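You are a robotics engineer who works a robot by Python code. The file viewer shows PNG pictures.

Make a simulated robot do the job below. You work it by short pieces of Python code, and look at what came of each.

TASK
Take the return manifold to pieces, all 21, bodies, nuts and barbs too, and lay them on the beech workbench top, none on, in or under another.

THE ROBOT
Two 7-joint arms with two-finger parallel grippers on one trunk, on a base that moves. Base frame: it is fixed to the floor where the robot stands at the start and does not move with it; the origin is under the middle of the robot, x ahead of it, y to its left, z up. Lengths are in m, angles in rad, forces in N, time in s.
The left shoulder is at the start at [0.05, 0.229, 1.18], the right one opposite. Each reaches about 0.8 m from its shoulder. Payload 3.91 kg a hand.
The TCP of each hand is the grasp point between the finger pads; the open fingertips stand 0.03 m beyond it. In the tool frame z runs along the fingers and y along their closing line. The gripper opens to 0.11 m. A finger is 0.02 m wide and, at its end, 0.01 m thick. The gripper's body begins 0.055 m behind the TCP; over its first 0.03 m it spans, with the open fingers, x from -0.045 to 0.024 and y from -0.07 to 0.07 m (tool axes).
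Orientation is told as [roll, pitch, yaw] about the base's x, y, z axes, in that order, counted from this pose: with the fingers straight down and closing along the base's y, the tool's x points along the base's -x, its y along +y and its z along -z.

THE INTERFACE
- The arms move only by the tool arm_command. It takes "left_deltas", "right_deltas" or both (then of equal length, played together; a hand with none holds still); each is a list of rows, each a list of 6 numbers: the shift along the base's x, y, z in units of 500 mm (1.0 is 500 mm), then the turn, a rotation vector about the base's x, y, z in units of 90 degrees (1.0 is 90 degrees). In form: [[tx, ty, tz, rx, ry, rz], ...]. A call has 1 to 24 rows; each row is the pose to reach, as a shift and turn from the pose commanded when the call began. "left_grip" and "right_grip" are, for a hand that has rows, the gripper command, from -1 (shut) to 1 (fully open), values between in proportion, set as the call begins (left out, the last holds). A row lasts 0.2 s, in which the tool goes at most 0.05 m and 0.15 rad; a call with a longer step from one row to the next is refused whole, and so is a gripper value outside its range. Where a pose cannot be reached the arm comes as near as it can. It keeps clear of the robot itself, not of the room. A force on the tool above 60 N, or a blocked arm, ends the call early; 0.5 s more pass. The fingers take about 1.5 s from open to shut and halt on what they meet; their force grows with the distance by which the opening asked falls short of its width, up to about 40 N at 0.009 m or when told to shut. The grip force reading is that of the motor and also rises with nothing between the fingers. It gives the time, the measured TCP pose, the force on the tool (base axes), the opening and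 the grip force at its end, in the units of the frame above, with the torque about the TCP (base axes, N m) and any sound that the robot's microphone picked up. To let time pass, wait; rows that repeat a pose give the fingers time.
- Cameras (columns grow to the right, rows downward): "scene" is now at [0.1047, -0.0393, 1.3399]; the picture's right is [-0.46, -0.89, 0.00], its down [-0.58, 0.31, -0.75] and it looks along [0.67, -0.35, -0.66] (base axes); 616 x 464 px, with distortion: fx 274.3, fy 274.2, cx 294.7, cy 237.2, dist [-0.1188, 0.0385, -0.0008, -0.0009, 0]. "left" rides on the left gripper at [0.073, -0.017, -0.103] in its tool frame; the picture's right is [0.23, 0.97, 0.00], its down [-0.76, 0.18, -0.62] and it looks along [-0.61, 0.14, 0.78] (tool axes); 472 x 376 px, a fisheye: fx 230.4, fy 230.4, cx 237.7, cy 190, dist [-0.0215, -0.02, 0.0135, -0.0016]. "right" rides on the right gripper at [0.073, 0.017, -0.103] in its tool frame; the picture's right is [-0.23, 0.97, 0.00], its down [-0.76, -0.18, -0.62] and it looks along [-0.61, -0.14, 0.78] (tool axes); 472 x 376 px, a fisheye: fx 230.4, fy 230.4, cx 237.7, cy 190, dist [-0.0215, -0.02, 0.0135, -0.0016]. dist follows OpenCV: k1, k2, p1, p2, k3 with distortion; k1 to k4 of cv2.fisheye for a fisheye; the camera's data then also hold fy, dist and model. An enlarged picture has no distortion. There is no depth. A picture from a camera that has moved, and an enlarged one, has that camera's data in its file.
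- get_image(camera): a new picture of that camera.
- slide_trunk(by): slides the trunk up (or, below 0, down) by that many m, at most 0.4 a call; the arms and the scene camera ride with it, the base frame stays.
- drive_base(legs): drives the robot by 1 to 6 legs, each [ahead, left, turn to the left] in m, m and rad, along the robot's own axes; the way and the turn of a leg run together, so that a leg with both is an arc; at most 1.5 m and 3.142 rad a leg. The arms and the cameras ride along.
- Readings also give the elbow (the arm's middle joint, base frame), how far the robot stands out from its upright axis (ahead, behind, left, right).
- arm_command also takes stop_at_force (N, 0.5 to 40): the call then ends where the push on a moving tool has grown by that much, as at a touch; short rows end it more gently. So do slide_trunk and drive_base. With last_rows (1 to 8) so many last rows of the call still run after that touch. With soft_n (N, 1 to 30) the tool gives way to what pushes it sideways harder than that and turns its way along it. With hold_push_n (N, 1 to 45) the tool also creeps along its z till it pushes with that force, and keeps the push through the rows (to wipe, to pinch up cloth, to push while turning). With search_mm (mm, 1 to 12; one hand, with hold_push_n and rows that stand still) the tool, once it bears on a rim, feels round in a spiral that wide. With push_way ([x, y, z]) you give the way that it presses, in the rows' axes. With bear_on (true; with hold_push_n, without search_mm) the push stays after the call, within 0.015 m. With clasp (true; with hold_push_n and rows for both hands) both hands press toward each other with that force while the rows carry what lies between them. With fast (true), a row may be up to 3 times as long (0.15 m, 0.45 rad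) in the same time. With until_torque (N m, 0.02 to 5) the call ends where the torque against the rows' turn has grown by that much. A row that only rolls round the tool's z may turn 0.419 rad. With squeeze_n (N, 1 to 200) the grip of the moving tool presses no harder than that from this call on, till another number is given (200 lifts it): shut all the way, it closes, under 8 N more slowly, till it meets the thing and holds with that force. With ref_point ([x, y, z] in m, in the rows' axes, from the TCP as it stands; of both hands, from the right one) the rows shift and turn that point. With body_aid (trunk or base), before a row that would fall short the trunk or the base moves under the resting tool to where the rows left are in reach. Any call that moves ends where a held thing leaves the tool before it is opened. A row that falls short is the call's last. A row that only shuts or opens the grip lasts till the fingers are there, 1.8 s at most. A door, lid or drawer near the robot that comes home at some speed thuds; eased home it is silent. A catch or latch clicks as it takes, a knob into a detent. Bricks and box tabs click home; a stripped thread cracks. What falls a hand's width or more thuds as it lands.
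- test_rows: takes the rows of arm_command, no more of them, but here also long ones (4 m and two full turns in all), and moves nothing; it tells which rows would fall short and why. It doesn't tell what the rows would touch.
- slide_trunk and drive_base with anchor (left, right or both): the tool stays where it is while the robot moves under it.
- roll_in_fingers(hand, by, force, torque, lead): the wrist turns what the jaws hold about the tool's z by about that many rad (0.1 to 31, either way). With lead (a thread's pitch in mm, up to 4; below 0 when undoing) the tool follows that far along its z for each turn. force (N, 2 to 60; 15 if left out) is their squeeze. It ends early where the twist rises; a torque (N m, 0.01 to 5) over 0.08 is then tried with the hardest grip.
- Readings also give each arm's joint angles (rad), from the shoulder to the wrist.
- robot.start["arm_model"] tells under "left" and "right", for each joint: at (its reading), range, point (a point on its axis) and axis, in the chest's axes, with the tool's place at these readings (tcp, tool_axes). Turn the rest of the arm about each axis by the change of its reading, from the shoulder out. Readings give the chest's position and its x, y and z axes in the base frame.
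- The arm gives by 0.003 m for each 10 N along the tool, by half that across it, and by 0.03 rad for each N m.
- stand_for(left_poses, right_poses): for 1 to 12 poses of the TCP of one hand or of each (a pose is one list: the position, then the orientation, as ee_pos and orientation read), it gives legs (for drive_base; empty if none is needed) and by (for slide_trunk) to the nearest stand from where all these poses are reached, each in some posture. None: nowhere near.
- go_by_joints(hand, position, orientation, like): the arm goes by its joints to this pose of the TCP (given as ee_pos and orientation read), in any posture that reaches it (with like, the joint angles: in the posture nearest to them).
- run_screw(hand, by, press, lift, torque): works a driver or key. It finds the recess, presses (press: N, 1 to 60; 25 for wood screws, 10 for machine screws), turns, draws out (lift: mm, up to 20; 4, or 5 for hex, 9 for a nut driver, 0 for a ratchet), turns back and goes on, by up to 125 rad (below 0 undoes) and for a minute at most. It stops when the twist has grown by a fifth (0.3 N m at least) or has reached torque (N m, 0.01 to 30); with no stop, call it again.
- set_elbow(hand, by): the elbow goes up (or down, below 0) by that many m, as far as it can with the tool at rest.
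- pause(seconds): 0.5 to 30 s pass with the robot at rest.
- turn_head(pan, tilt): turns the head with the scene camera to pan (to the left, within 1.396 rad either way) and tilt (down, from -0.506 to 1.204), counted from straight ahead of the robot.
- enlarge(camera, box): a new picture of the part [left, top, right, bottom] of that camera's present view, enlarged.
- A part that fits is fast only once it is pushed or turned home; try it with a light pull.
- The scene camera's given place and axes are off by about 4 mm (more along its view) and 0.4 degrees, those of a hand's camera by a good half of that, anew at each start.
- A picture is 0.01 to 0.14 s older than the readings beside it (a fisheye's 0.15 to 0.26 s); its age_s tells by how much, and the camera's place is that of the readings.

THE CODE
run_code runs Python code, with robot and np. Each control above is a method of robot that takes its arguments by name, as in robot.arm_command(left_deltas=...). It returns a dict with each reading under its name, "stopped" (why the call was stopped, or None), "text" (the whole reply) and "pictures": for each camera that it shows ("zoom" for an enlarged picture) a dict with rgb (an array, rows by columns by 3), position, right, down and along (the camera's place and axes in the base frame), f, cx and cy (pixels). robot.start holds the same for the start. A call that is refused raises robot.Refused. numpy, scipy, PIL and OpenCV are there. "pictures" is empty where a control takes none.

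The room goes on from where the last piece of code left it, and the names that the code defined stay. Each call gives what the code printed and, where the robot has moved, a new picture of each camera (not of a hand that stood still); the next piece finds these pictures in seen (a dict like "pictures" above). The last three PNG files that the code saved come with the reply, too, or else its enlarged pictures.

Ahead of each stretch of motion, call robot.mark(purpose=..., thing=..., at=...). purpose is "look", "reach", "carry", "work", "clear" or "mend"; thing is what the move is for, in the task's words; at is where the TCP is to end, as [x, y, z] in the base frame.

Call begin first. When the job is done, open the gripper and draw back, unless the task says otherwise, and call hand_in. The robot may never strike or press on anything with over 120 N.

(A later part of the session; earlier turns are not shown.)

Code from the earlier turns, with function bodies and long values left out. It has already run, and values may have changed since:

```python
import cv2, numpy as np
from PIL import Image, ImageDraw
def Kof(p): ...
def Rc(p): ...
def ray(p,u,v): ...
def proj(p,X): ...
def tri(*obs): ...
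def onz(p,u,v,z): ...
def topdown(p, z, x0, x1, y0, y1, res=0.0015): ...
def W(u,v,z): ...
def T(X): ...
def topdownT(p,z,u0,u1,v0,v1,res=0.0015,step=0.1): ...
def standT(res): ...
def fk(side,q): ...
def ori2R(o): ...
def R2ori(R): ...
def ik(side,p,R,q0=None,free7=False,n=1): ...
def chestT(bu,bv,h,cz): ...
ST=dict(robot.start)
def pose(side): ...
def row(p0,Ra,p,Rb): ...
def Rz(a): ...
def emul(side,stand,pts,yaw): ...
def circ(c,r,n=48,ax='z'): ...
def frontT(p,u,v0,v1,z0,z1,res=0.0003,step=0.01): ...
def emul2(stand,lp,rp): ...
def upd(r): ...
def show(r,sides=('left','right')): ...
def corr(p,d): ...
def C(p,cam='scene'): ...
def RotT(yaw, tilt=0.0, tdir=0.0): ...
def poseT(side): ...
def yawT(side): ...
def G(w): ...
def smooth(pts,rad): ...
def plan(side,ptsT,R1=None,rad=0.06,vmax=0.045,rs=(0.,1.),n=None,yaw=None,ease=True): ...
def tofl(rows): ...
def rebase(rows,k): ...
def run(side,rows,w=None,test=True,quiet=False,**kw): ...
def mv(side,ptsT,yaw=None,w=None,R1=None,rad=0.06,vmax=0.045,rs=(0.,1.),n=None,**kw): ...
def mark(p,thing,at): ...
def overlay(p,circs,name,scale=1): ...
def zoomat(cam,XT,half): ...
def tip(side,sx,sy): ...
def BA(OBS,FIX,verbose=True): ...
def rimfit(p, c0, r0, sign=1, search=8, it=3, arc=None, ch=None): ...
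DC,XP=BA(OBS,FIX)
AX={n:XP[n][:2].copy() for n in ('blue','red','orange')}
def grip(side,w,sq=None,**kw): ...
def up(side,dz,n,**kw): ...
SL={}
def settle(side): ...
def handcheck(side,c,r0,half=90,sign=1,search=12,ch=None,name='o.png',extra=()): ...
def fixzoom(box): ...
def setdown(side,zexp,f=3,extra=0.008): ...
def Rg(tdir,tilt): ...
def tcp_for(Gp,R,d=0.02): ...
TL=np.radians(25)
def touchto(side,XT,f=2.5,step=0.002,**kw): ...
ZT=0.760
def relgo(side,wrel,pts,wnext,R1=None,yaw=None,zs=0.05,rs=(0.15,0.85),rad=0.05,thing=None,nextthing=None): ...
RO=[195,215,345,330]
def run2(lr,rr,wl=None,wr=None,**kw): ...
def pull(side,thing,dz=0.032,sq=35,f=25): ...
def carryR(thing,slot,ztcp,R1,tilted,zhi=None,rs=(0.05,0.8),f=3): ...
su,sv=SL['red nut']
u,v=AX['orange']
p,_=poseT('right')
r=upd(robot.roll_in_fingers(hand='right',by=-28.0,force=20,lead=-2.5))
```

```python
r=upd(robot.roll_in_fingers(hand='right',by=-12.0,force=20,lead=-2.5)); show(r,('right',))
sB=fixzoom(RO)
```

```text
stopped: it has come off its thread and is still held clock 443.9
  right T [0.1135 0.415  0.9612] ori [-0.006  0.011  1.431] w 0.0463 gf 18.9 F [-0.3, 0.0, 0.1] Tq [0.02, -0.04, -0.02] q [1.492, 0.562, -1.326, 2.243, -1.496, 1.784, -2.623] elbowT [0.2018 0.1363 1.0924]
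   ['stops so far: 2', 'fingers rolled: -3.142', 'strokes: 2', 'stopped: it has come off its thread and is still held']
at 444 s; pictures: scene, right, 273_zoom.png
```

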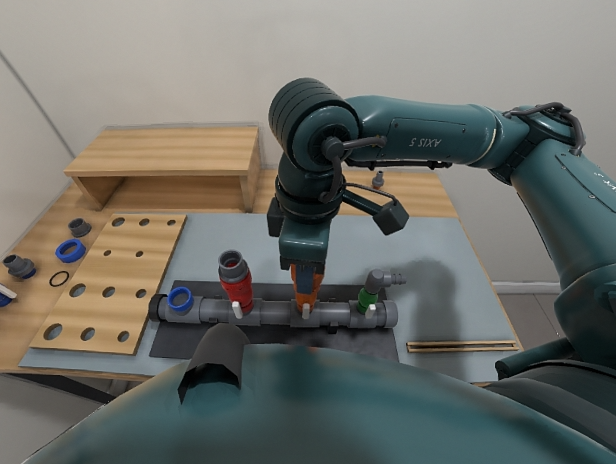

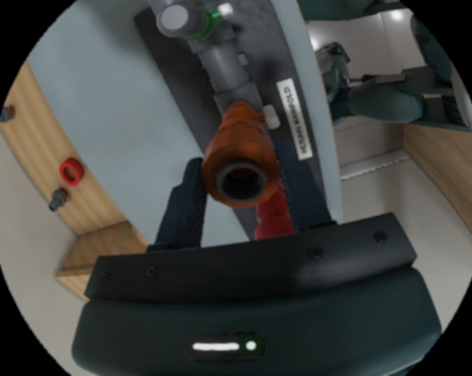

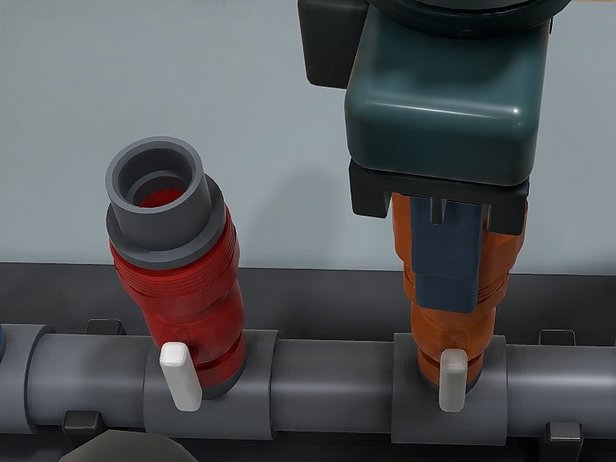

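```python
su,sv=SL['orange nut']
mark('carry','orange union nut',(su,sv,0.793))
r=mv('right',[(u+0.0008,v,1.005)],yaw=yawT('right'),vmax=0.012)
r=carryR('orange union nut',SL['orange nut'],0.7925,RotT(-0.5),False,rs=(0.0,0.7))
sB=fixzoom(RO); pc=C(sB); cs=[]
for n,dz,rr in (('red',-0.006,(0.0165,0.0205)),('orange',-0.011,(0.0138,0.0178))):
    a,b=AX[n]-[0.0007,0]
    cs+=[((a,b,0.970+dz),rr[0]),((a,b,0.947+dz),rr[1]),((a,b,0.942+dz),rr[1])]
overlay(pc,cs,'o.png',2)
```

```text
stopped: None clock 445.3
  right T [0.1116 0.4147 1.0063] ori [-0.005  0.003  1.431] w 0.0456 gf 31.7 F [-0.2, 0.3, -0.3] Tq [0.01, -0.02, -0.01] q [1.632, 0.559, -1.295, 2.211, -1.344, 1.791, -2.62] elbowT [0.1992 0.1379 1.1286]
   ["right joints allow a turn about the tool's z of: [6.283, -0.349]", 'stops so far: 2']
stopped: None clock 449.8
  right T [0.446 0.2   0.805] ori [ 0.008 -0.006 -0.497] w 0.0456 gf 31.4 F [0.2, -0.5, 0.3] Tq [-0.02, 0.0, -0.02] q [1.337, 0.763, -1.527, 0.986, -1.649, 1.37, -2.147] elbowT [0.1758 0.0772 1.0551]
   ["right joints allow a turn about the tool's z of: [5.061, -0.698]", 'stops so far: 2']
stopped: stopped in row 5 (right hand): the force on the tool changed by as much as was asked; the commanded pose now lies on the row's line, as far along as the tool got clock 451.3
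  right T [0.4474 0.1993 0.7907] ori [ 0.008 -0.006 -0.497] w 0.0456 gf 31.1 F [0.5, -0.6, 1.2] Tq [0.02, 0.01, 0.01] q [1.314, 0.75, -1.527, 0.956, -1.649, 1.347, -2.162] elbowT [0.1808 0.0805 1.0481]
   ["right joints allow a turn about the tool's z of: [5.061, -0.698]", 'stops so far: 2', "stopped in row 5 (right hand): the force on the tool changed by as much as was asked; the commanded pose now lies on the row's line, as far along as the tool got"]
at 451 s; pictures: scene, right, o.png
```

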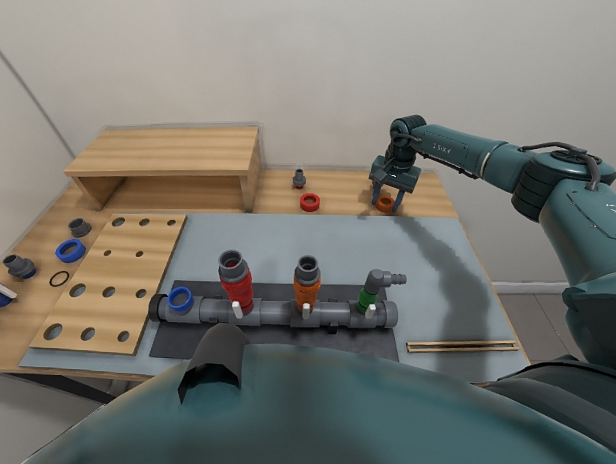

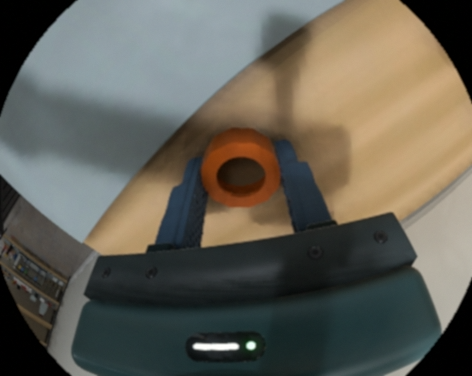

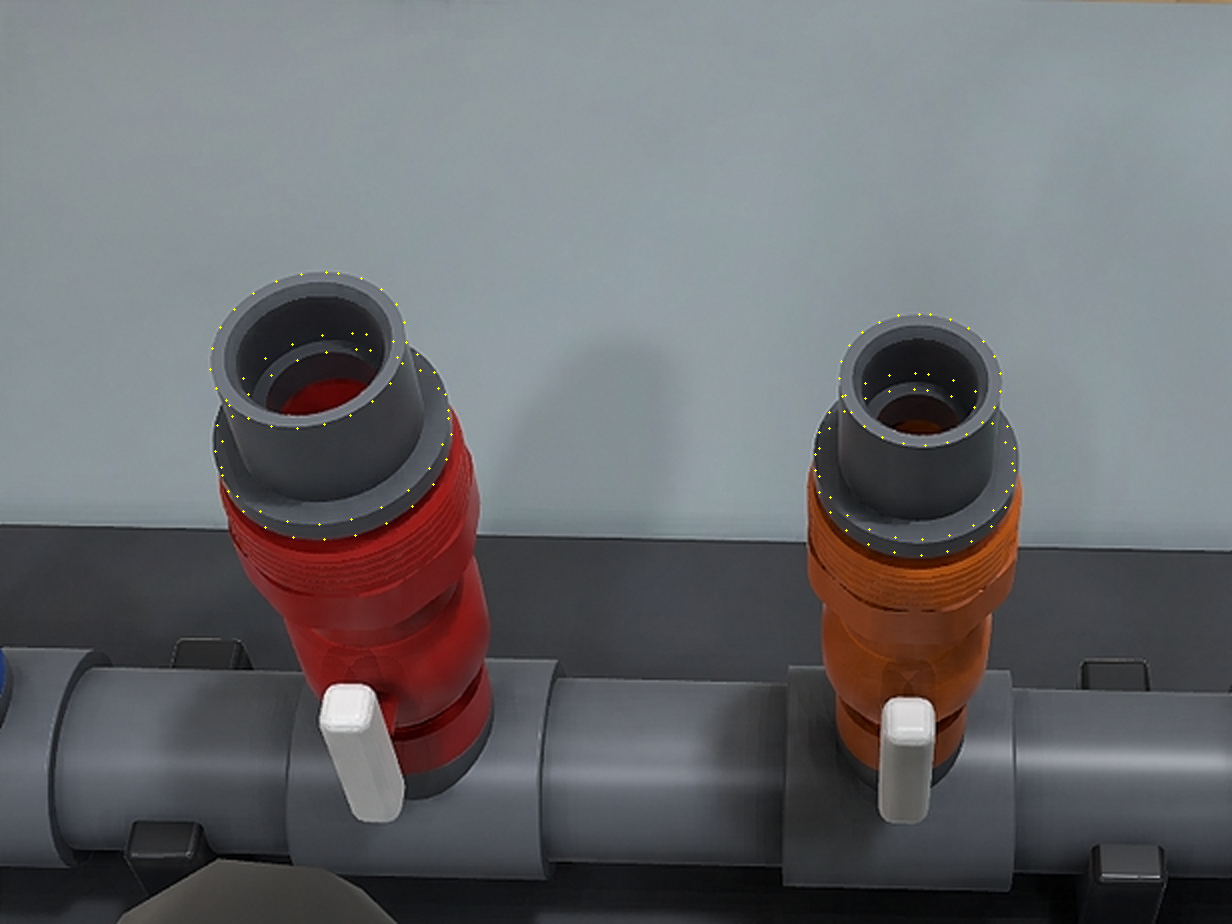

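```python
u,v=AX['orange']; p,_=poseT('right'); Rt=Rg(1.75,TL); g=tcp_for((u,v,0.952),Rt)
r=relgo('right',0.058,[(p[0],p[1],0.90),(0.24,g[1]-0.03,1.05),(g[0],g[1],1.05),g],0.05,R1=Rt,thing='orange union nut',nextthing='orange union tail',rs=(0.15,0.85))
assert not r['stopped'] and np.linalg.norm(poseT('right')[0]-g)<0.004
r=grip('right',0,sq=20); p,_=poseT('right')
assert 0.024<r['right_gripper_width']<0.030
mark('carry','orange union tail',SL['orange tail']+(0.80,))
r=up('right',0.028,4,stop_at_force=15)
sB=fixzoom(RO)
```

```text
stopped: None clock 455.9
  right T [0.1136 0.408  0.9721] ori [-0.005  0.443 -1.396] w 0.0497 gf 0.1 F [0.0, -0.7, -0.2] Tq [-0.01, 0.02, 0.02] q [1.541, 0.939, -1.381, 2.391, -1.447, 1.255, -0.021] elbowT [0.1552 0.0319 1.104 ]
   ["right joints allow a turn about the tool's z of: [2.967, -2.967]", 'stops so far: 2']
stopped: None clock 457.4
  right T [0.1135 0.4076 0.9718] ori [-0.005  0.443 -1.396] w 0.0267 gf 18.5 F [-0.3, 0.4, -1.2] Tq [0.0, 0.0, 0.02] q [1.539, 0.941, -1.381, 2.391, -1.449, 1.255, -0.021] elbowT [0.1546 0.0276 1.1034]
   ["right joints allow a turn about the tool's z of: [2.967, -2.967]", 'stops so far: 2']
stopped: None clock 459.0
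  right T [0.113  0.4067 0.9994] ori [-0.005  0.443 -1.396] w 0.0267 gf 18.0 F [-0.2, -0.5, -0.4] Tq [0.0, 0.0, 0.0] q [1.593, 0.932, -1.325, 2.375, -1.36, 1.3, -0.012] elbowT [0.1572 0.0342 1.1146]
   ["right joints allow a turn about the tool's z of: [2.967, -2.967]", 'stops so far: 2']
at 459 s; pictures: scene, right, 288_zoom.png
```

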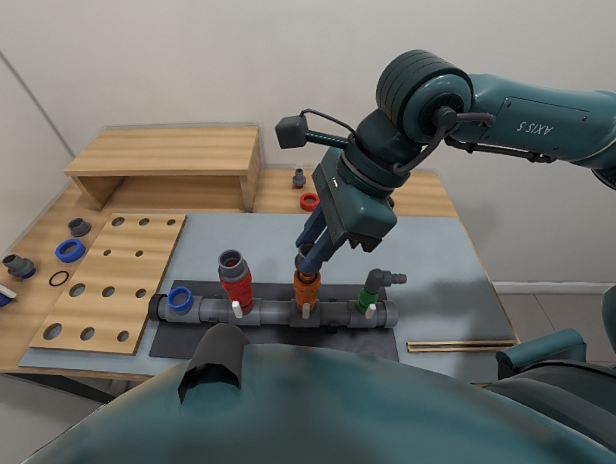

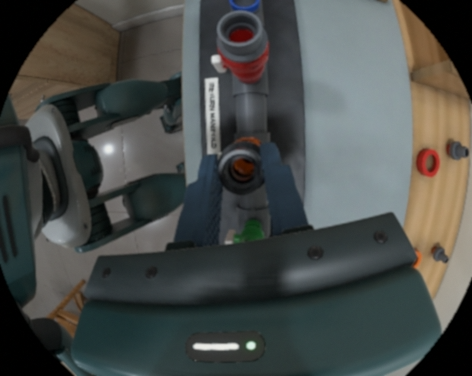

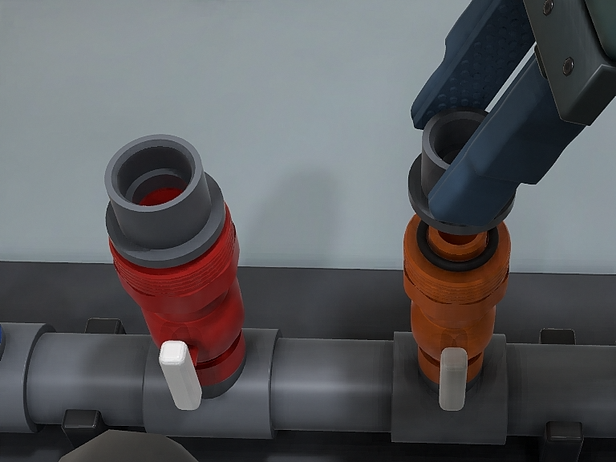

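```python
r=carryR('orange union tail',SL['orange tail'],ZT+0.0005+p[2]-0.931,Rg(-0.05,TL),True)
assert r['stopped'] and 'as much as was asked' in r['stopped']
u,v=AX['red']; p,_=poseT('right'); Rt=Rg(0.7,TL); g=tcp_for((u,v,0.957),Rt)
r=relgo('right',0.044,[(p[0]-0.005,p[1],0.92),(0.24,g[1]-0.05,1.05),(g[0],g[1],1.05),g],0.054,R1=Rt,thing='orange union tail',nextthing='red union tail',rs=(0.15,0.85))
assert not r['stopped'] and np.linalg.norm(poseT('right')[0]-g)<0.004
r=grip('right',0,sq=20); p,_=poseT('right')
assert 0.029<r['right_gripper_width']<0.035
mark('carry','red union tail',SL['red tail']+(0.80,))
r=up('right',0.028,4,stop_at_force=15)
sB=fixzoom(RO)
```

```text
stopped: None clock 462.9
  right T [0.5177 0.1389 0.8112] ori [-0.001  0.435  3.098] w 0.0267 gf 18.6 F [0.4, 0.4, -1.0] Tq [0.02, 0.01, -0.01] q [1.307, 0.869, -1.525, 0.99, -1.845, 0.958, 0.527] elbowT [0.1633 0.0474 1.0529]
   ["right joints allow a turn about the tool's z of: [2.443, -3.491]", 'stops so far: 2']
stopped: stopped in row 4 (right hand): the force on the tool changed by as much as was asked; the commanded pose now lies on the row's line, as far along as the tool got clock 464.3
  right T [0.5183 0.1382 0.8012] ori [-0.001  0.435  3.096] w 0.0267 gf 18.5 F [-0.6, -0.8, 0.1] Tq [-0.01, -0.02, 0.01] q [1.286, 0.864, -1.524, 0.977, -1.847, 0.937, 0.525] elbowT [0.1586 0.0475 1.0469]
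   ["right joints allow a turn about the tool's z of: [2.443, -3.491]", 'stops so far: 2', "stopped in row 4 (right hand): the force on the tool changed by as much as was asked; the commanded pose now lies on the row's line, as far along as the tool got"]
stopped: None clock 469.2
  right T [0.1039 0.514  0.9744] ori [ 0.003  0.436 -2.441] w 0.0534 gf 0.1 F [1.0, 0.2, -0.4] Tq [0.01, -0.01, 0.01] q [1.684, 0.319, -1.515, 2.271, -1.866, 1.555, 1.529] elbowT [0.2098 0.2132 1.1402]
   ["right joints allow a turn about the tool's z of: [1.571, -4.538]", 'stops so far: 2']
stopped: None clock 470.7
  right T [0.1039 0.5139 0.9747] ori [ 0.003  0.436 -2.441] w 0.0318 gf 19.6 F [-0.5, 1.4, -0.1] Tq [0.01, 0.02, 0.01] q [1.684, 0.319, -1.515, 2.271, -1.866, 1.555, 1.529] elbowT [0.2098 0.2132 1.1402]
   ["right joints allow a turn about the tool's z of: [1.571, -4.538]", 'stops so far: 2']
stopped: None clock 472.2
  right T [0.1029 0.5127 1.0021] ori [ 0.003  0.436 -2.441] w 0.0318 gf 18.9 F [-0.3, 0.7, -0.4] Tq [-0.01, -0.01, -0.02] q [1.733, 0.323, -1.443, 2.255, -1.773, 1.588, 1.504] elbowT [0.2057 0.2112 1.1599]
   ["right joints allow a turn about the tool's z of: [1.571, -4.538]", 'stops so far: 2']
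at 472 s; pictures: scene, right, 299_zoom.png
```

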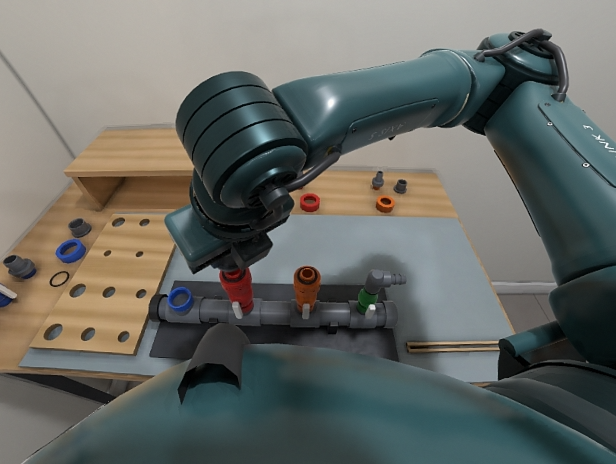

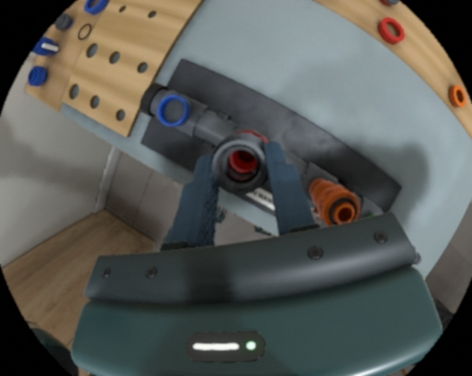

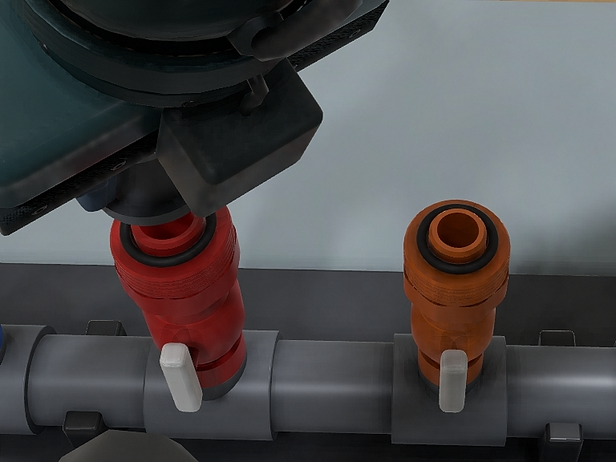

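```python
r=carryR('red union tail',SL['red tail'],ZT+0.0005+p[2]-0.936,Rg(0.15,TL),True)
sB=fixzoom([210,235,330,320]); pc=C(sB); cs=[]
for n,dz,rr in (('red',-0.006,(0.0098,0.017,0.0215)),('orange',-0.011,(0.007,0.0143,0.0187))):
    a,b=AX[n]-[0.0007,0]
    print(n,rimfit(pc,(a,b,0.946+dz),rr[0],search=6),rimfit(pc,(a,b,0.940+dz),rr[1],search=6,ch=[1,0,0]))
    cs+=[((a,b,0.946+dz),rr[0]),((a,b,0.940+dz),rr[1]),((a,b,0.9385+dz),rr[2])]
overlay(pc,cs,'o.png',2)
```

```text
stopped: None clock 475.1
  right T [0.517  0.3551 0.8101] ori [0.003 0.435 3.294] w 0.0318 gf 19.4 F [-0.5, 0.6, -0.4] Tq [-0.01, 0.02, -0.01] q [1.358, 0.461, -1.583, 0.895, -1.927, 1.011, 0.668] elbowT [0.2022 0.1668 1.0433]
   ["right joints allow a turn about the tool's z of: [2.443, -3.665]", 'stops so far: 2']
stopped: stopped in row 4 (right hand): the force on the tool changed by as much as was asked; the commanded pose now lies on the row's line, as far along as the tool got clock 476.5
  right T [0.5172 0.3568 0.7987] ori [0.003 0.435 3.294] w 0.0318 gf 19.5 F [-1.0, 0.2, 0.6] Tq [0.0, -0.04, 0.03] q [1.337, 0.445, -1.585, 0.864, -1.929, 0.988, 0.66] elbowT [0.2044 0.1725 1.041 ]
   ["right joints allow a turn about the tool's z of: [2.443, -3.665]", 'stops so far: 2', "stopped in row 4 (right hand): the force on the tool changed by as much as was asked; the commanded pose now lies on the row's line, as far along as the tool got"]
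red (array([0.1109, 0.5187, 0.94  ]), np.float64(0.00998), 0.026) (array([0.111 , 0.5192, 0.934 ]), np.float64(0.01759), 0.167)
orange (array([0.1112, 0.4145, 0.935 ]), np.float64(0.00749), 0.034) (array([0.1111, 0.4147, 0.929 ]), np.float64(0.01558), 0.278)
at 477 s; pictures: scene, right, o.png
```

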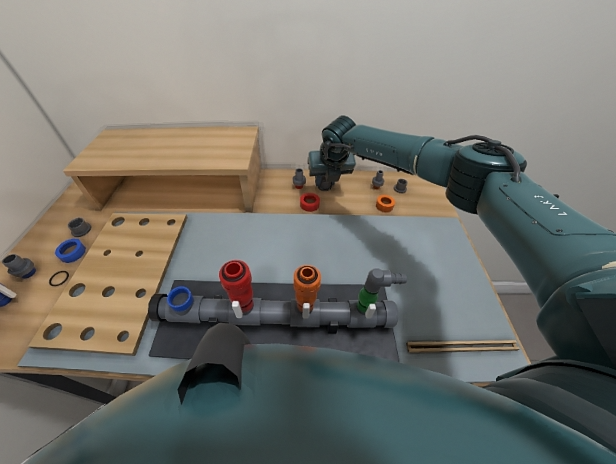

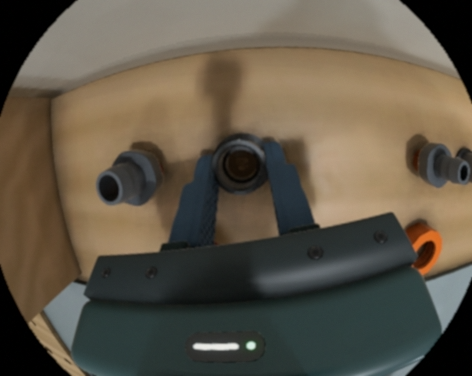

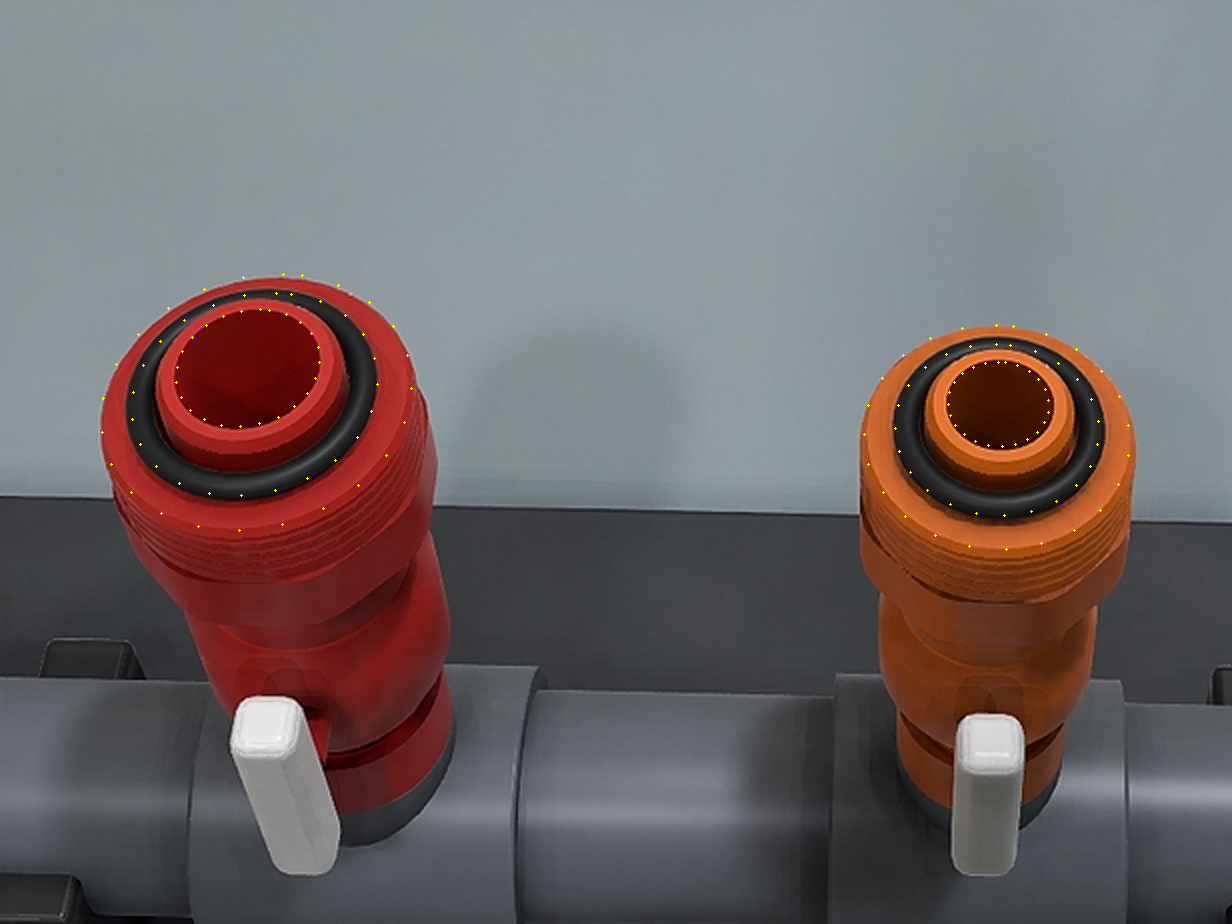

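```python
u,v=AX['red']; p,_=poseT('right')
r=relgo('right',0.046,[(p[0]-0.005,p[1],0.92),(0.24,v-0.03,1.02),(u,v,1.02),(u,v,0.975)],0.0392,yaw=4.5,thing='red union tail',nextthing='red union O-ring',rs=(0.15,0.85))
settle('right')
h,f=handcheck('right',(u,v,0.940),0.010,search=8,half=70,extra=[((u,v,0.934),0.0175)])
```

```text
stopped: None clock 480.9
  right T [0.1138 0.5205 0.9762] ori [-0.002 -0.003 -1.787] w 0.0393 gf 0.1 F [0.9, 0.2, -1.4] Tq [0.0, -0.02, 0.0] q [1.681, 0.244, -1.48, 1.92, -1.426, 1.646, 0.604] elbowT [0.2078 0.2361 1.1446]
   ["right joints allow a turn about the tool's z of: [2.443, -3.491]", 'stops so far: 2']
rim (array([0.1137, 0.5196, 0.94  ]), np.float64(0.0099), 0.042) tcp [0.1141 0.5205 0.9764]
at 481 s; pictures: scene, right, o.png
```

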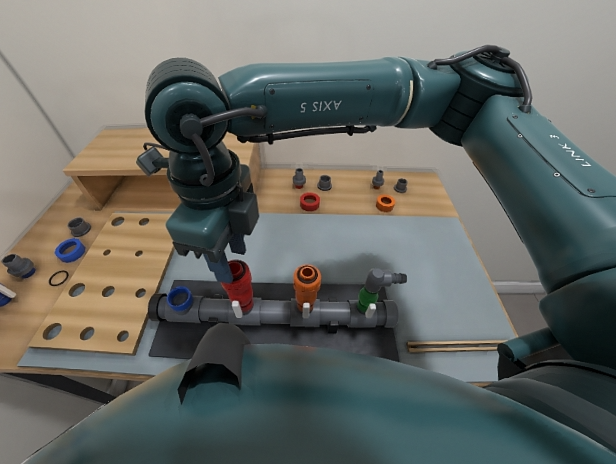

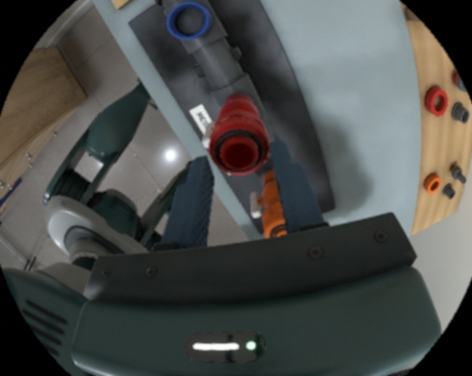

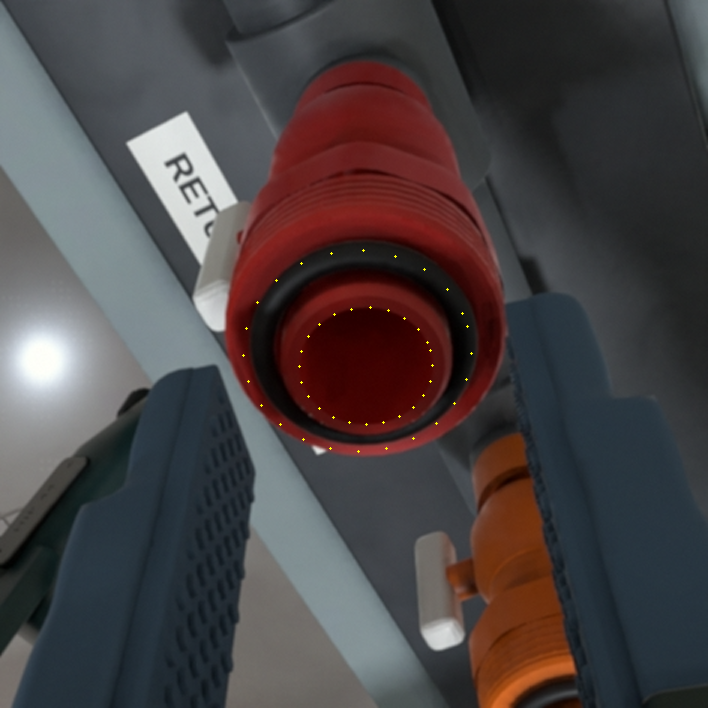

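```python
def ringpick(side,c,zface,wlo,whi,thing,slot):
    r=touchto(side,(c[0],c[1],zface+0.026))
    z=poseT(side)[0][2]
    assert r['stopped'] and abs(z-(zface+0.0295))<0.0022, 'touch at %.4f'%z
    r=grip(side,0.0,sq=10)
    assert wlo<r[side+'_gripper_width']<whi
    mark('carry',thing,slot+(0.791,))
    return up(side,0.02,5,stop_at_force=8)
r=ringpick('right',(0.1133,0.5196),0.9325,0.031,0.037,'red union O-ring',SL['red ring'])
sB=fixzoom([195,225,300,320])
```

```text
stopped: stopped in row 8 (right hand): the force on the tool changed by as much as was asked; the commanded pose now lies on the row's line, as far along as the tool got clock 483.6
  right T [0.1109 0.5174 0.9613] ori [-0.002 -0.003 -1.787] w 0.0393 gf 0.1 F [-1.1, -0.1, -0.1] Tq [0.01, -0.01, 0.0] q [1.658, 0.248, -1.503, 1.937, -1.457, 1.625, 0.613] elbowT [0.2107 0.2317 1.1333]
   ["right joints allow a turn about the tool's z of: [2.443, -3.491]", 'stops so far: 2', "stopped in row 8 (right hand): the force on the tool changed by as much as was asked; the commanded pose now lies on the row's line, as far along as the tool got"]
stopped: None clock 484.5
  right T [0.1109 0.5174 0.9613] ori [-0.002 -0.003 -1.787] w 0.0332 gf 11.0 F [-0.5, 0.3, 0.7] Tq [0.01, -0.03, 0.01] q [1.658, 0.248, -1.503, 1.937, -1.457, 1.625, 0.613] elbowT [0.2107 0.2317 1.1333]
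   ["right joints allow a turn about the tool's z of: [2.443, -3.491]", 'stops so far: 2']
stopped: None clock 485.9
  right T [0.1112 0.5177 0.9812] ori [-0.002 -0.001 -1.787] w 0.0332 gf 11.0 F [-0.7, -0.8, 0.1] Tq [0.02, 0.02, 0.02] q [1.691, 0.25, -1.468, 1.929, -1.412, 1.655, 0.609] elbowT [0.2093 0.233  1.1444]
   ["right joints allow a turn about the tool's z of: [2.443, -3.491]", 'stops so far: 2']
at 486 s; pictures: scene, right, 317_zoom.png
```

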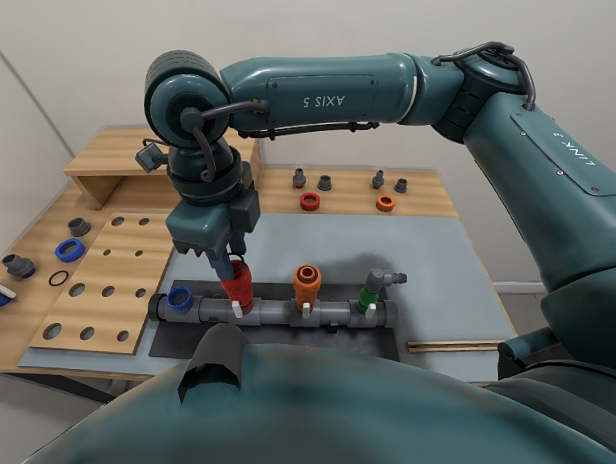

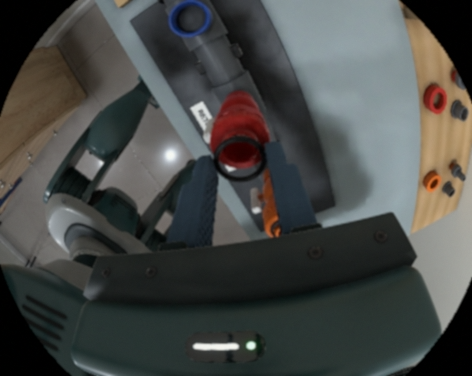

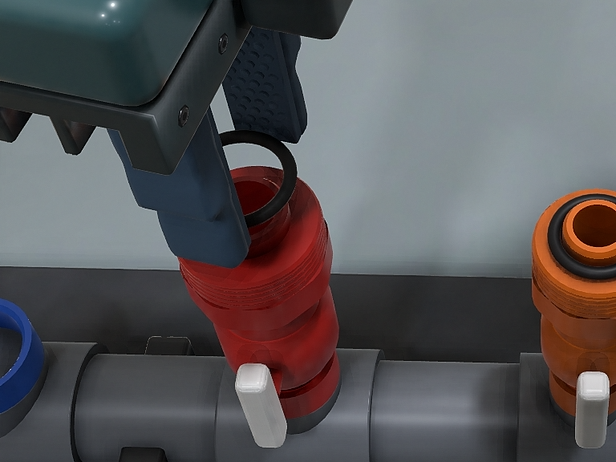

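```python
r=carryR('red union O-ring',SL['red ring'],0.790,RotT(4.6),False,f=2.5)
assert r['stopped'] and 'as much as was asked' in r['stopped']
u,v=AX['orange']; p,_=poseT('right')
r=relgo('right',0.042,[(p[0],p[1],0.90),(0.24,v-0.01,1.02),(u,v,1.02),(u,v,0.970)],0.0345,yaw=4.7,thing='red union O-ring',nextthing='orange union O-ring',rs=(0.15,0.85))
settle('right')
h,f=handcheck('right',(u,v,0.935),0.0075,search=10,half=70,extra=[((u,v,0.929),0.015)])
```

```text
stopped: None clock 488.7
  right T [0.4434 0.3323 0.8016] ori [-0.001  0.004 -1.686] w 0.0332 gf 11.1 F [-0.2, 0.4, -1.2] Tq [-0.02, 0.01, -0.02] q [1.368, 0.476, -1.567, 0.874, -1.651, 1.384, -0.78] elbowT [0.2035 0.1643 1.0497]
   ["right joints allow a turn about the tool's z of: [3.665, -2.094]", 'stops so far: 2']
stopped: stopped in row 4 (right hand): the force on the tool changed by as much as was asked; the commanded pose now lies on the row's line, as far along as the tool got clock 490.1
  right T [0.4456 0.3326 0.7898] ori [ 0.001  0.004 -1.686] w 0.0332 gf 11.0 F [0.5, 0.7, 1.6] Tq [0.01, 0.03, -0.04] q [1.349, 0.461, -1.569, 0.845, -1.655, 1.365, -0.794] elbowT [0.2009 0.1653 1.0415]
   ["right joints allow a turn about the tool's z of: [3.84, -2.094]", 'stops so far: 2', "stopped in row 4 (right hand): the force on the tool changed by as much as was asked; the commanded pose now lies on the row's line, as far along as the tool got"]
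stopped: None clock 494.3
  right T [0.1123 0.4163 0.9704] ori [ 0.002 -0.006 -1.573] w 0.0388 gf 0.6 F [0.1, -0.1, 0.3] Tq [-0.03, -0.02, 0.03] q [1.649, 0.583, -1.442, 2.236, -1.412, 1.67, 0.37] elbowT [0.2018 0.1317 1.1296]
   ["right joints allow a turn about the tool's z of: [2.618, -3.316]", 'stops so far: 2']
rim (array([0.1126, 0.4152, 0.935 ]), np.float64(0.00981), 0.331) tcp [0.1123 0.4163 0.9703]
at 495 s; pictures: scene, right, o.png
```

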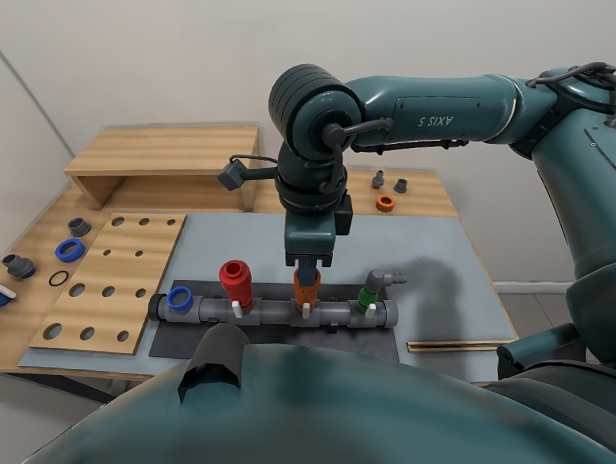

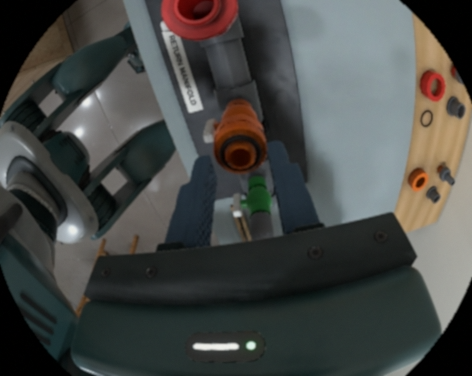

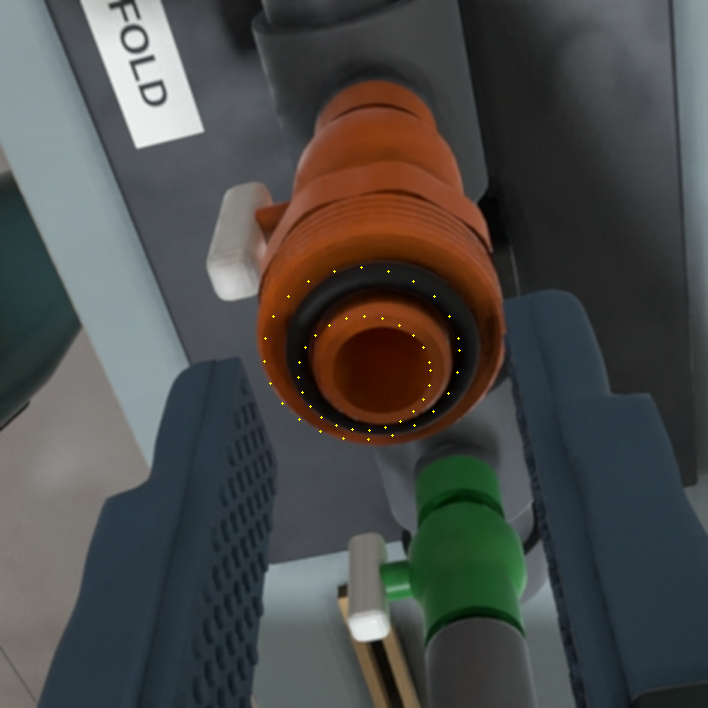

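```python
hc=C(h,'right'); c0=T(onz(hc,383/1.5,370/1.5,0.935))
f=rimfit(hc,c0,0.0075,search=4); print(f, rimfit(hc,T(onz(hc,382/1.5,347/1.5,0.929)),0.015,search=4,ch=[1,0,0]))
print(ST['right_gripper_width'],poseT('right')[0])
for sx in (1,-1):
    for sy in (-1,1): print(sx,sy,proj(hc,tip('right',sx,sy))*1.5)
print(proj(hc,W(*poseT('right')[0])+pose('right')[1][:,2]*0.041)*1.5)
```

```text
(array([0.1153, 0.4154, 0.935 ]), np.float64(0.00737), 0.047) (array([0.1152, 0.415 , 0.929 ]), np.float64(0.0148), 0.113)
0.0361 [0.1123 0.4163 0.9703]
1 -1 [[220.1755 355.2823]]
1 1 [[473.3257 301.8047]]
-1 -1 [[261.4818 467.6746]]
-1 1 [[496.1064 422.143 ]]
[[361.7207 351.5907]]
at 495 s; pictures: none, as the robot has not moved
```

```python
r=settle('right'); show(r,('right',))
pf=robot.get_image(camera='right')['pictures']['right']
p0,Rr=pose('right'); print(Rr.T@(pf['position']-p0),Rr.T@pf['along'],Rr.T@pf['right']); print(Rr.T@(h['position']-p0),Rr.T@h['along'],h['cx'],h['cy'],h['f'])
for sx in (1,):
    for sy in (-1,1): print(sx,sy,proj(C(pf,'right'),tip('right',sx,sy)))
h,f=handcheck('right',(u+0.002,v,0.935),0.0075,search=6,half=70,extra=[((u,v,0.929),0.015)])
for sx in (1,):
    for sy in (-1,1): print(sx,sy,proj(C(h,'right'),tip('right',sx,sy))*1.5)
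print(h['cx'],h['cy'],h['f'])
```

```text
stopped: None clock 495.3
  right T [0.1123 0.4163 0.9703] ori [ 0.002 -0.006 -1.573] w 0.0361 gf 0.1 F [-0.8, -0.4, 0.4] Tq [-0.02, 0.0, -0.01] q [1.649, 0.583, -1.442, 2.236, -1.412, 1.67, 0.37] elbowT [0.2018 0.1317 1.1296]
   ['stops so far: 2']
[ 0.0725  0.019  -0.1017] [-0.6058 -0.1424  0.7828] [-0.2289  0.9735 -0.0001]
[ 0.0725  0.019  -0.1017] [-0.6058 -0.1422  0.7829] 245.8 344.8 695.2
1 -1 [[205.4286 154.7455]]
1 1 [[260.4386 143.2484]]
rim (array([0.1154, 0.4153, 0.935 ]), np.float64(0.00738), 0.038) tcp [0.1123 0.4163 0.9703]
1 -1 [[204.1155 360.0768]]
1 1 [[456.8423 306.7004]]
234.8 347.9 694.0
at 495 s; pictures: scene, o.png
```

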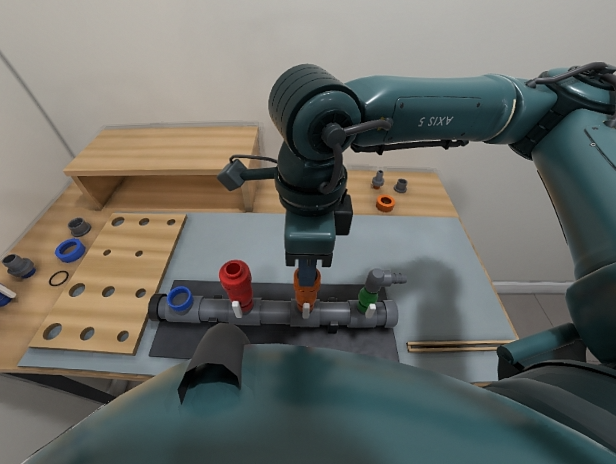

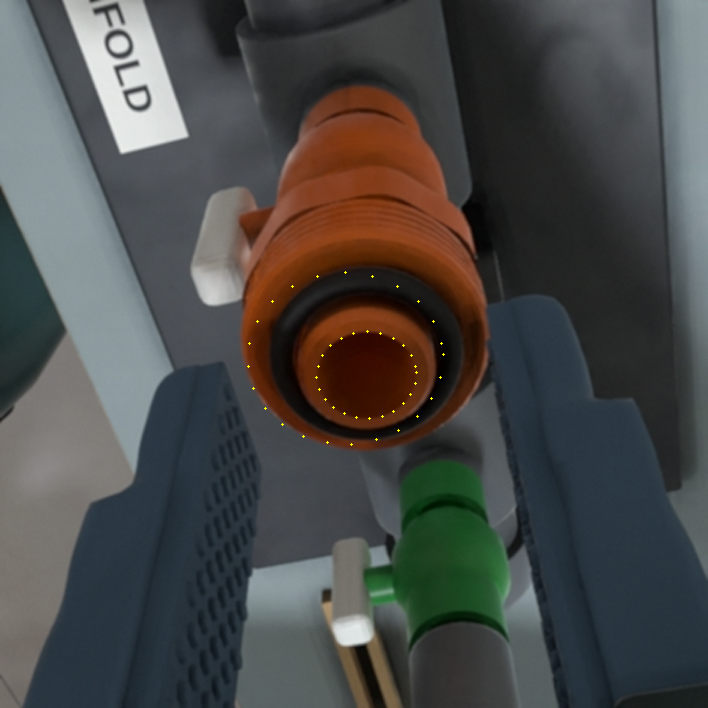

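```python
MOUNT={}
for s,sg in (('left',-1),('right',1)):
    al=np.array([-0.6058,-0.1424*sg,0.7828]); rt=np.array([-0.2289*sg,0.9735,0.]); MOUNT[s]=(np.array([0.073,0.017*sg,-0.103]),np.array([rt,np.cross(al,rt),al]).T)
def ontool(p,side):
    p0,Rr=pose(side); q=dict(p); q['position']=p0+Rr@MOUNT[side][0]; q['right'],q['down'],q['along']=(Rr@MOUNT[side][1]).T; return corr(q,DC[side])
hc=ontool(h,'right')
pr=np.array([proj(hc,tip('right',1,sy))[0]*1.5 for sy in (-1,1)]); print(pr,pr.mean(0),'obs mid',(224+488)/2,(363+306)/2)
f=rimfit(hc,T(onz(hc,367/1.5,375/1.5,0.935)),0.0075,search=4); print(f,poseT('right')[0])
```

```text
[[219.7286 355.5373]
 [471.2232 302.3907]] [345.4759 328.964 ] obs mid 356.0 334.5
(array([0.1132, 0.415 , 0.935 ]), np.float64(0.00744), 0.056) [0.1123 0.4163 0.9703]
at 495 s; pictures: none, as the robot has not moved
```

```python
r=touchto('right',(0.1123,0.4153,0.9275+0.026),right_grip=G(0.0328))
z=poseT('right')[0][2]; assert r['stopped'] and abs(z-0.9567)<0.0025
r=grip('right',0.0,sq=10)
assert 0.026<r['right_gripper_width']<0.032
mark('carry','orange union O-ring',SL['orange ring']+(0.791,))
r=up('right',0.02,5,stop_at_force=8)
sB=fixzoom([260,225,360,320])
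```

```text
stopped: stopped in row 7 (right hand): the force on the tool changed by as much as was asked; the commanded pose now lies on the row's line, as far along as the tool got clock 497.3
  right T [0.1142 0.4138 0.9601] ori [ 0.002 -0.004 -1.575] w 0.0328 gf 0.0 F [0.1, -0.3, -0.3] Tq [-0.02, 0.01, 0.0] q [1.628, 0.592, -1.459, 2.244, -1.445, 1.656, 0.367] elbowT [0.2014 0.1317 1.1214]
   ["right joints allow a turn about the tool's z of: [2.618, -3.316]", 'stops so far: 2', "stopped in row 7 (right hand): the force on the tool changed by as much as was asked; the commanded pose now lies on the row's line, as far along as the tool got"]
Traceback (most recent call last):
  File "code78", line 3, in <module>
    z=poseT('right')[0][2]; assert r['stopped'] and abs(z-0.9567)<0.0025
                                   ^^^^^^^^^^^^^^^^^^^^^^^^^^^^^^^^^^^^^
AssertionError
at 497 s; pictures: scene, right
```

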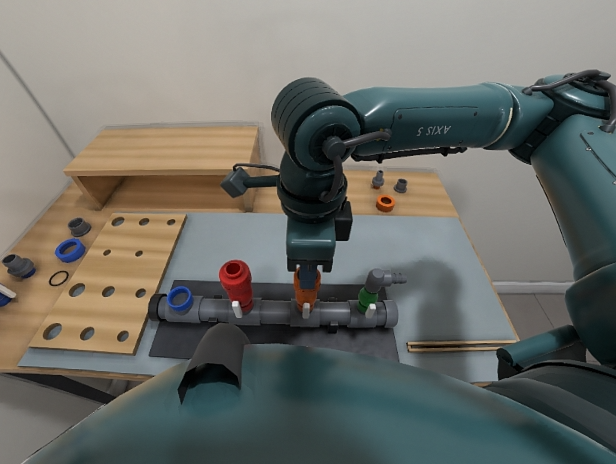

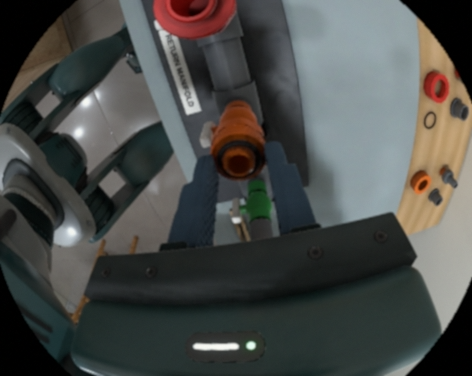

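```python
h=zoomat('right',(u,v,0.932),45); hc=ontool(h,'right')
q=proj(hc,W(u,v,0.935))[0]
for z in (0.933,0.935,0.937,0.939): print(rimfit(hc,T(onz(hc,*q,z)),0.0075,search=14),poseT('right')[0])
Image.fromarray(cv2.resize((255*(h['rgb']/255.)**0.7).astype(np.uint8),None,fx=2,fy=2,interpolation=cv2.INTER_CUBIC)).save('o.png')
sB=fixzoom([275,245,340,310]); Image.fromarray(sB['rgb']).save('o2.png')
```

```text
(array([0.1139, 0.4126, 0.933 ]), np.float64(0.00762), 0.009) [0.1142 0.4138 0.9601]
(array([0.1142, 0.4138, 0.935 ]), np.float64(0.0075), 0.007) [0.1142 0.4138 0.9601]
(array([0.1145, 0.4151, 0.937 ]), np.float64(0.00738), 0.01) [0.1142 0.4138 0.9601]
(array([0.1147, 0.4163, 0.939 ]), np.float64(0.00726), 0.008) [0.1142 0.4138 0.9601]
at 497 s; pictures: o.png, o2.png
```

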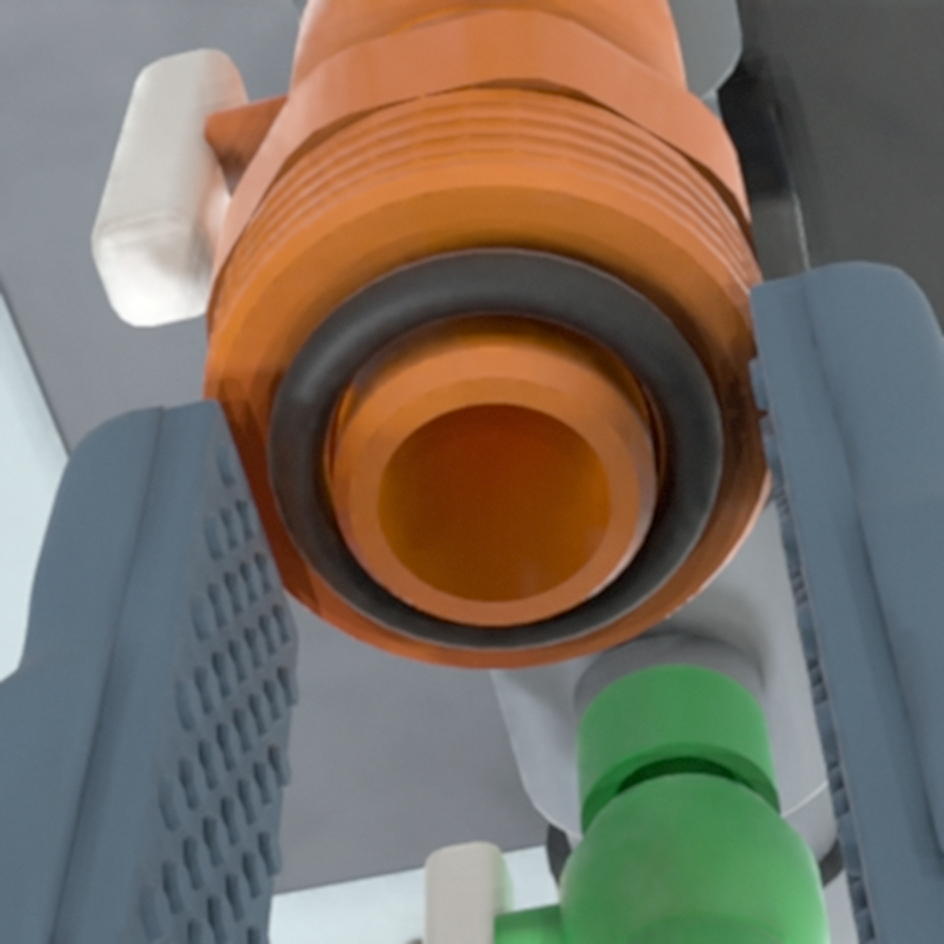

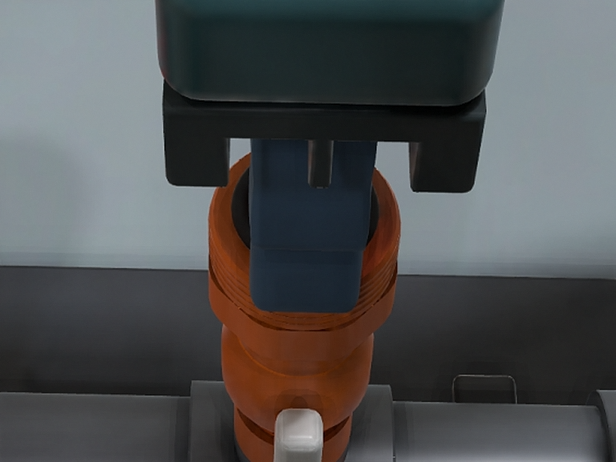

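```python
r=up('right',-0.005,4,stop_at_force=3.5)
h=zoomat('right',(u,v,0.932),45); hc=ontool(h,'right')
q=proj(hc,W(u,v,0.935))[0]
for z in (0.933,0.935): print(rimfit(hc,T(onz(hc,*q,z)),0.0075,search=14),poseT('right')[0])
```

```text
stopped: stopped in row 4 (right hand): the force on the tool changed by as much as was asked; the commanded pose now lies on the row's line, as far along as the tool got clock 498.8
  right T [0.1119 0.4137 0.9562] ori [ 0.002 -0.004 -1.573] w 0.0328 gf 0.1 F [0.0, -0.2, 0.1] Tq [-0.01, -0.01, 0.01] q [1.62, 0.593, -1.466, 2.251, -1.456, 1.653, 0.37] elbowT [0.2003 0.1304 1.1229]
   ["right joints allow a turn about the tool's z of: [2.618, -3.316]", 'stops so far: 2', "stopped in row 4 (right hand): the force on the tool changed by as much as was asked; the commanded pose now lies on the row's line, as far along as the tool got"]
(array([0.1129, 0.4136, 0.933 ]), np.float64(0.0076), 0.028) [0.1119 0.4137 0.9562]
(array([0.1131, 0.4148, 0.935 ]), np.float64(0.00748), 0.029) [0.1119 0.4137 0.9562]
at 499 s; pictures: scene, right, 342_zoom.png
```

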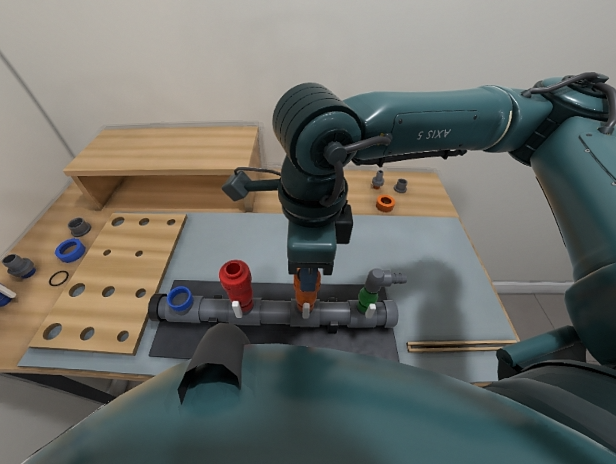

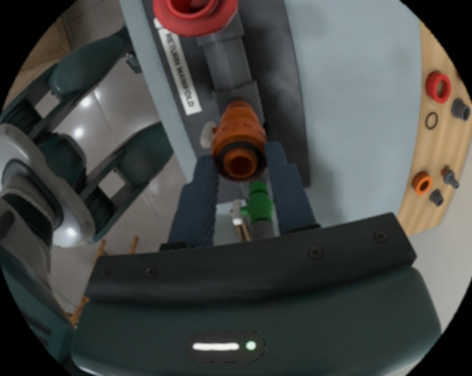

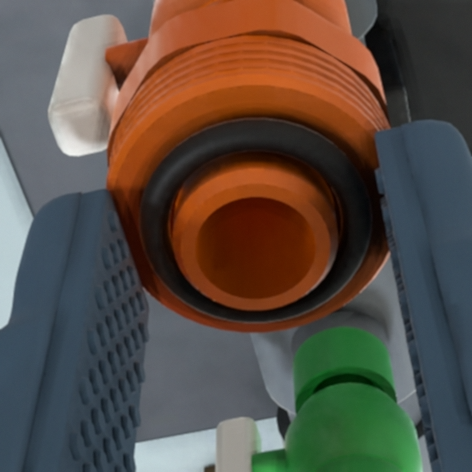

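```python
r=grip('right',0.0,sq=10)
assert 0.026<r['right_gripper_width']<0.032
mark('carry','orange union O-ring',SL['orange ring']+(0.791,))
r=up('right',0.02,5,stop_at_force=8)
sB=fixzoom([260,225,360,320])
```

```text
stopped: None clock 499.6
  right T [0.1131 0.4152 0.9552] ori [ 0.002 -0.004 -1.573] w 0.0296 gf 10.4 F [-0.1, 0.2, 0.1] Tq [0.0, -0.04, 0.02] q [1.62, 0.595, -1.466, 2.25, -1.456, 1.653, 0.367] elbowT [0.2003 0.1304 1.1229]
   ["right joints allow a turn about the tool's z of: [2.618, -3.316]", 'stops so far: 2']
stopped: None clock 500.9
  right T [0.1145 0.4149 0.9758] ori [ 0.002 -0.004 -1.573] w 0.0296 gf 10.0 F [-0.2, 0.6, -0.6] Tq [0.01, -0.04, 0.04] q [1.655, 0.59, -1.428, 2.236, -1.398, 1.681, 0.365] elbowT [0.1976 0.1286 1.1318]
   ["right joints allow a turn about the tool's z of: [2.618, -3.316]", 'stops so far: 2']
at 501 s; pictures: scene, right, 346_zoom.png
```

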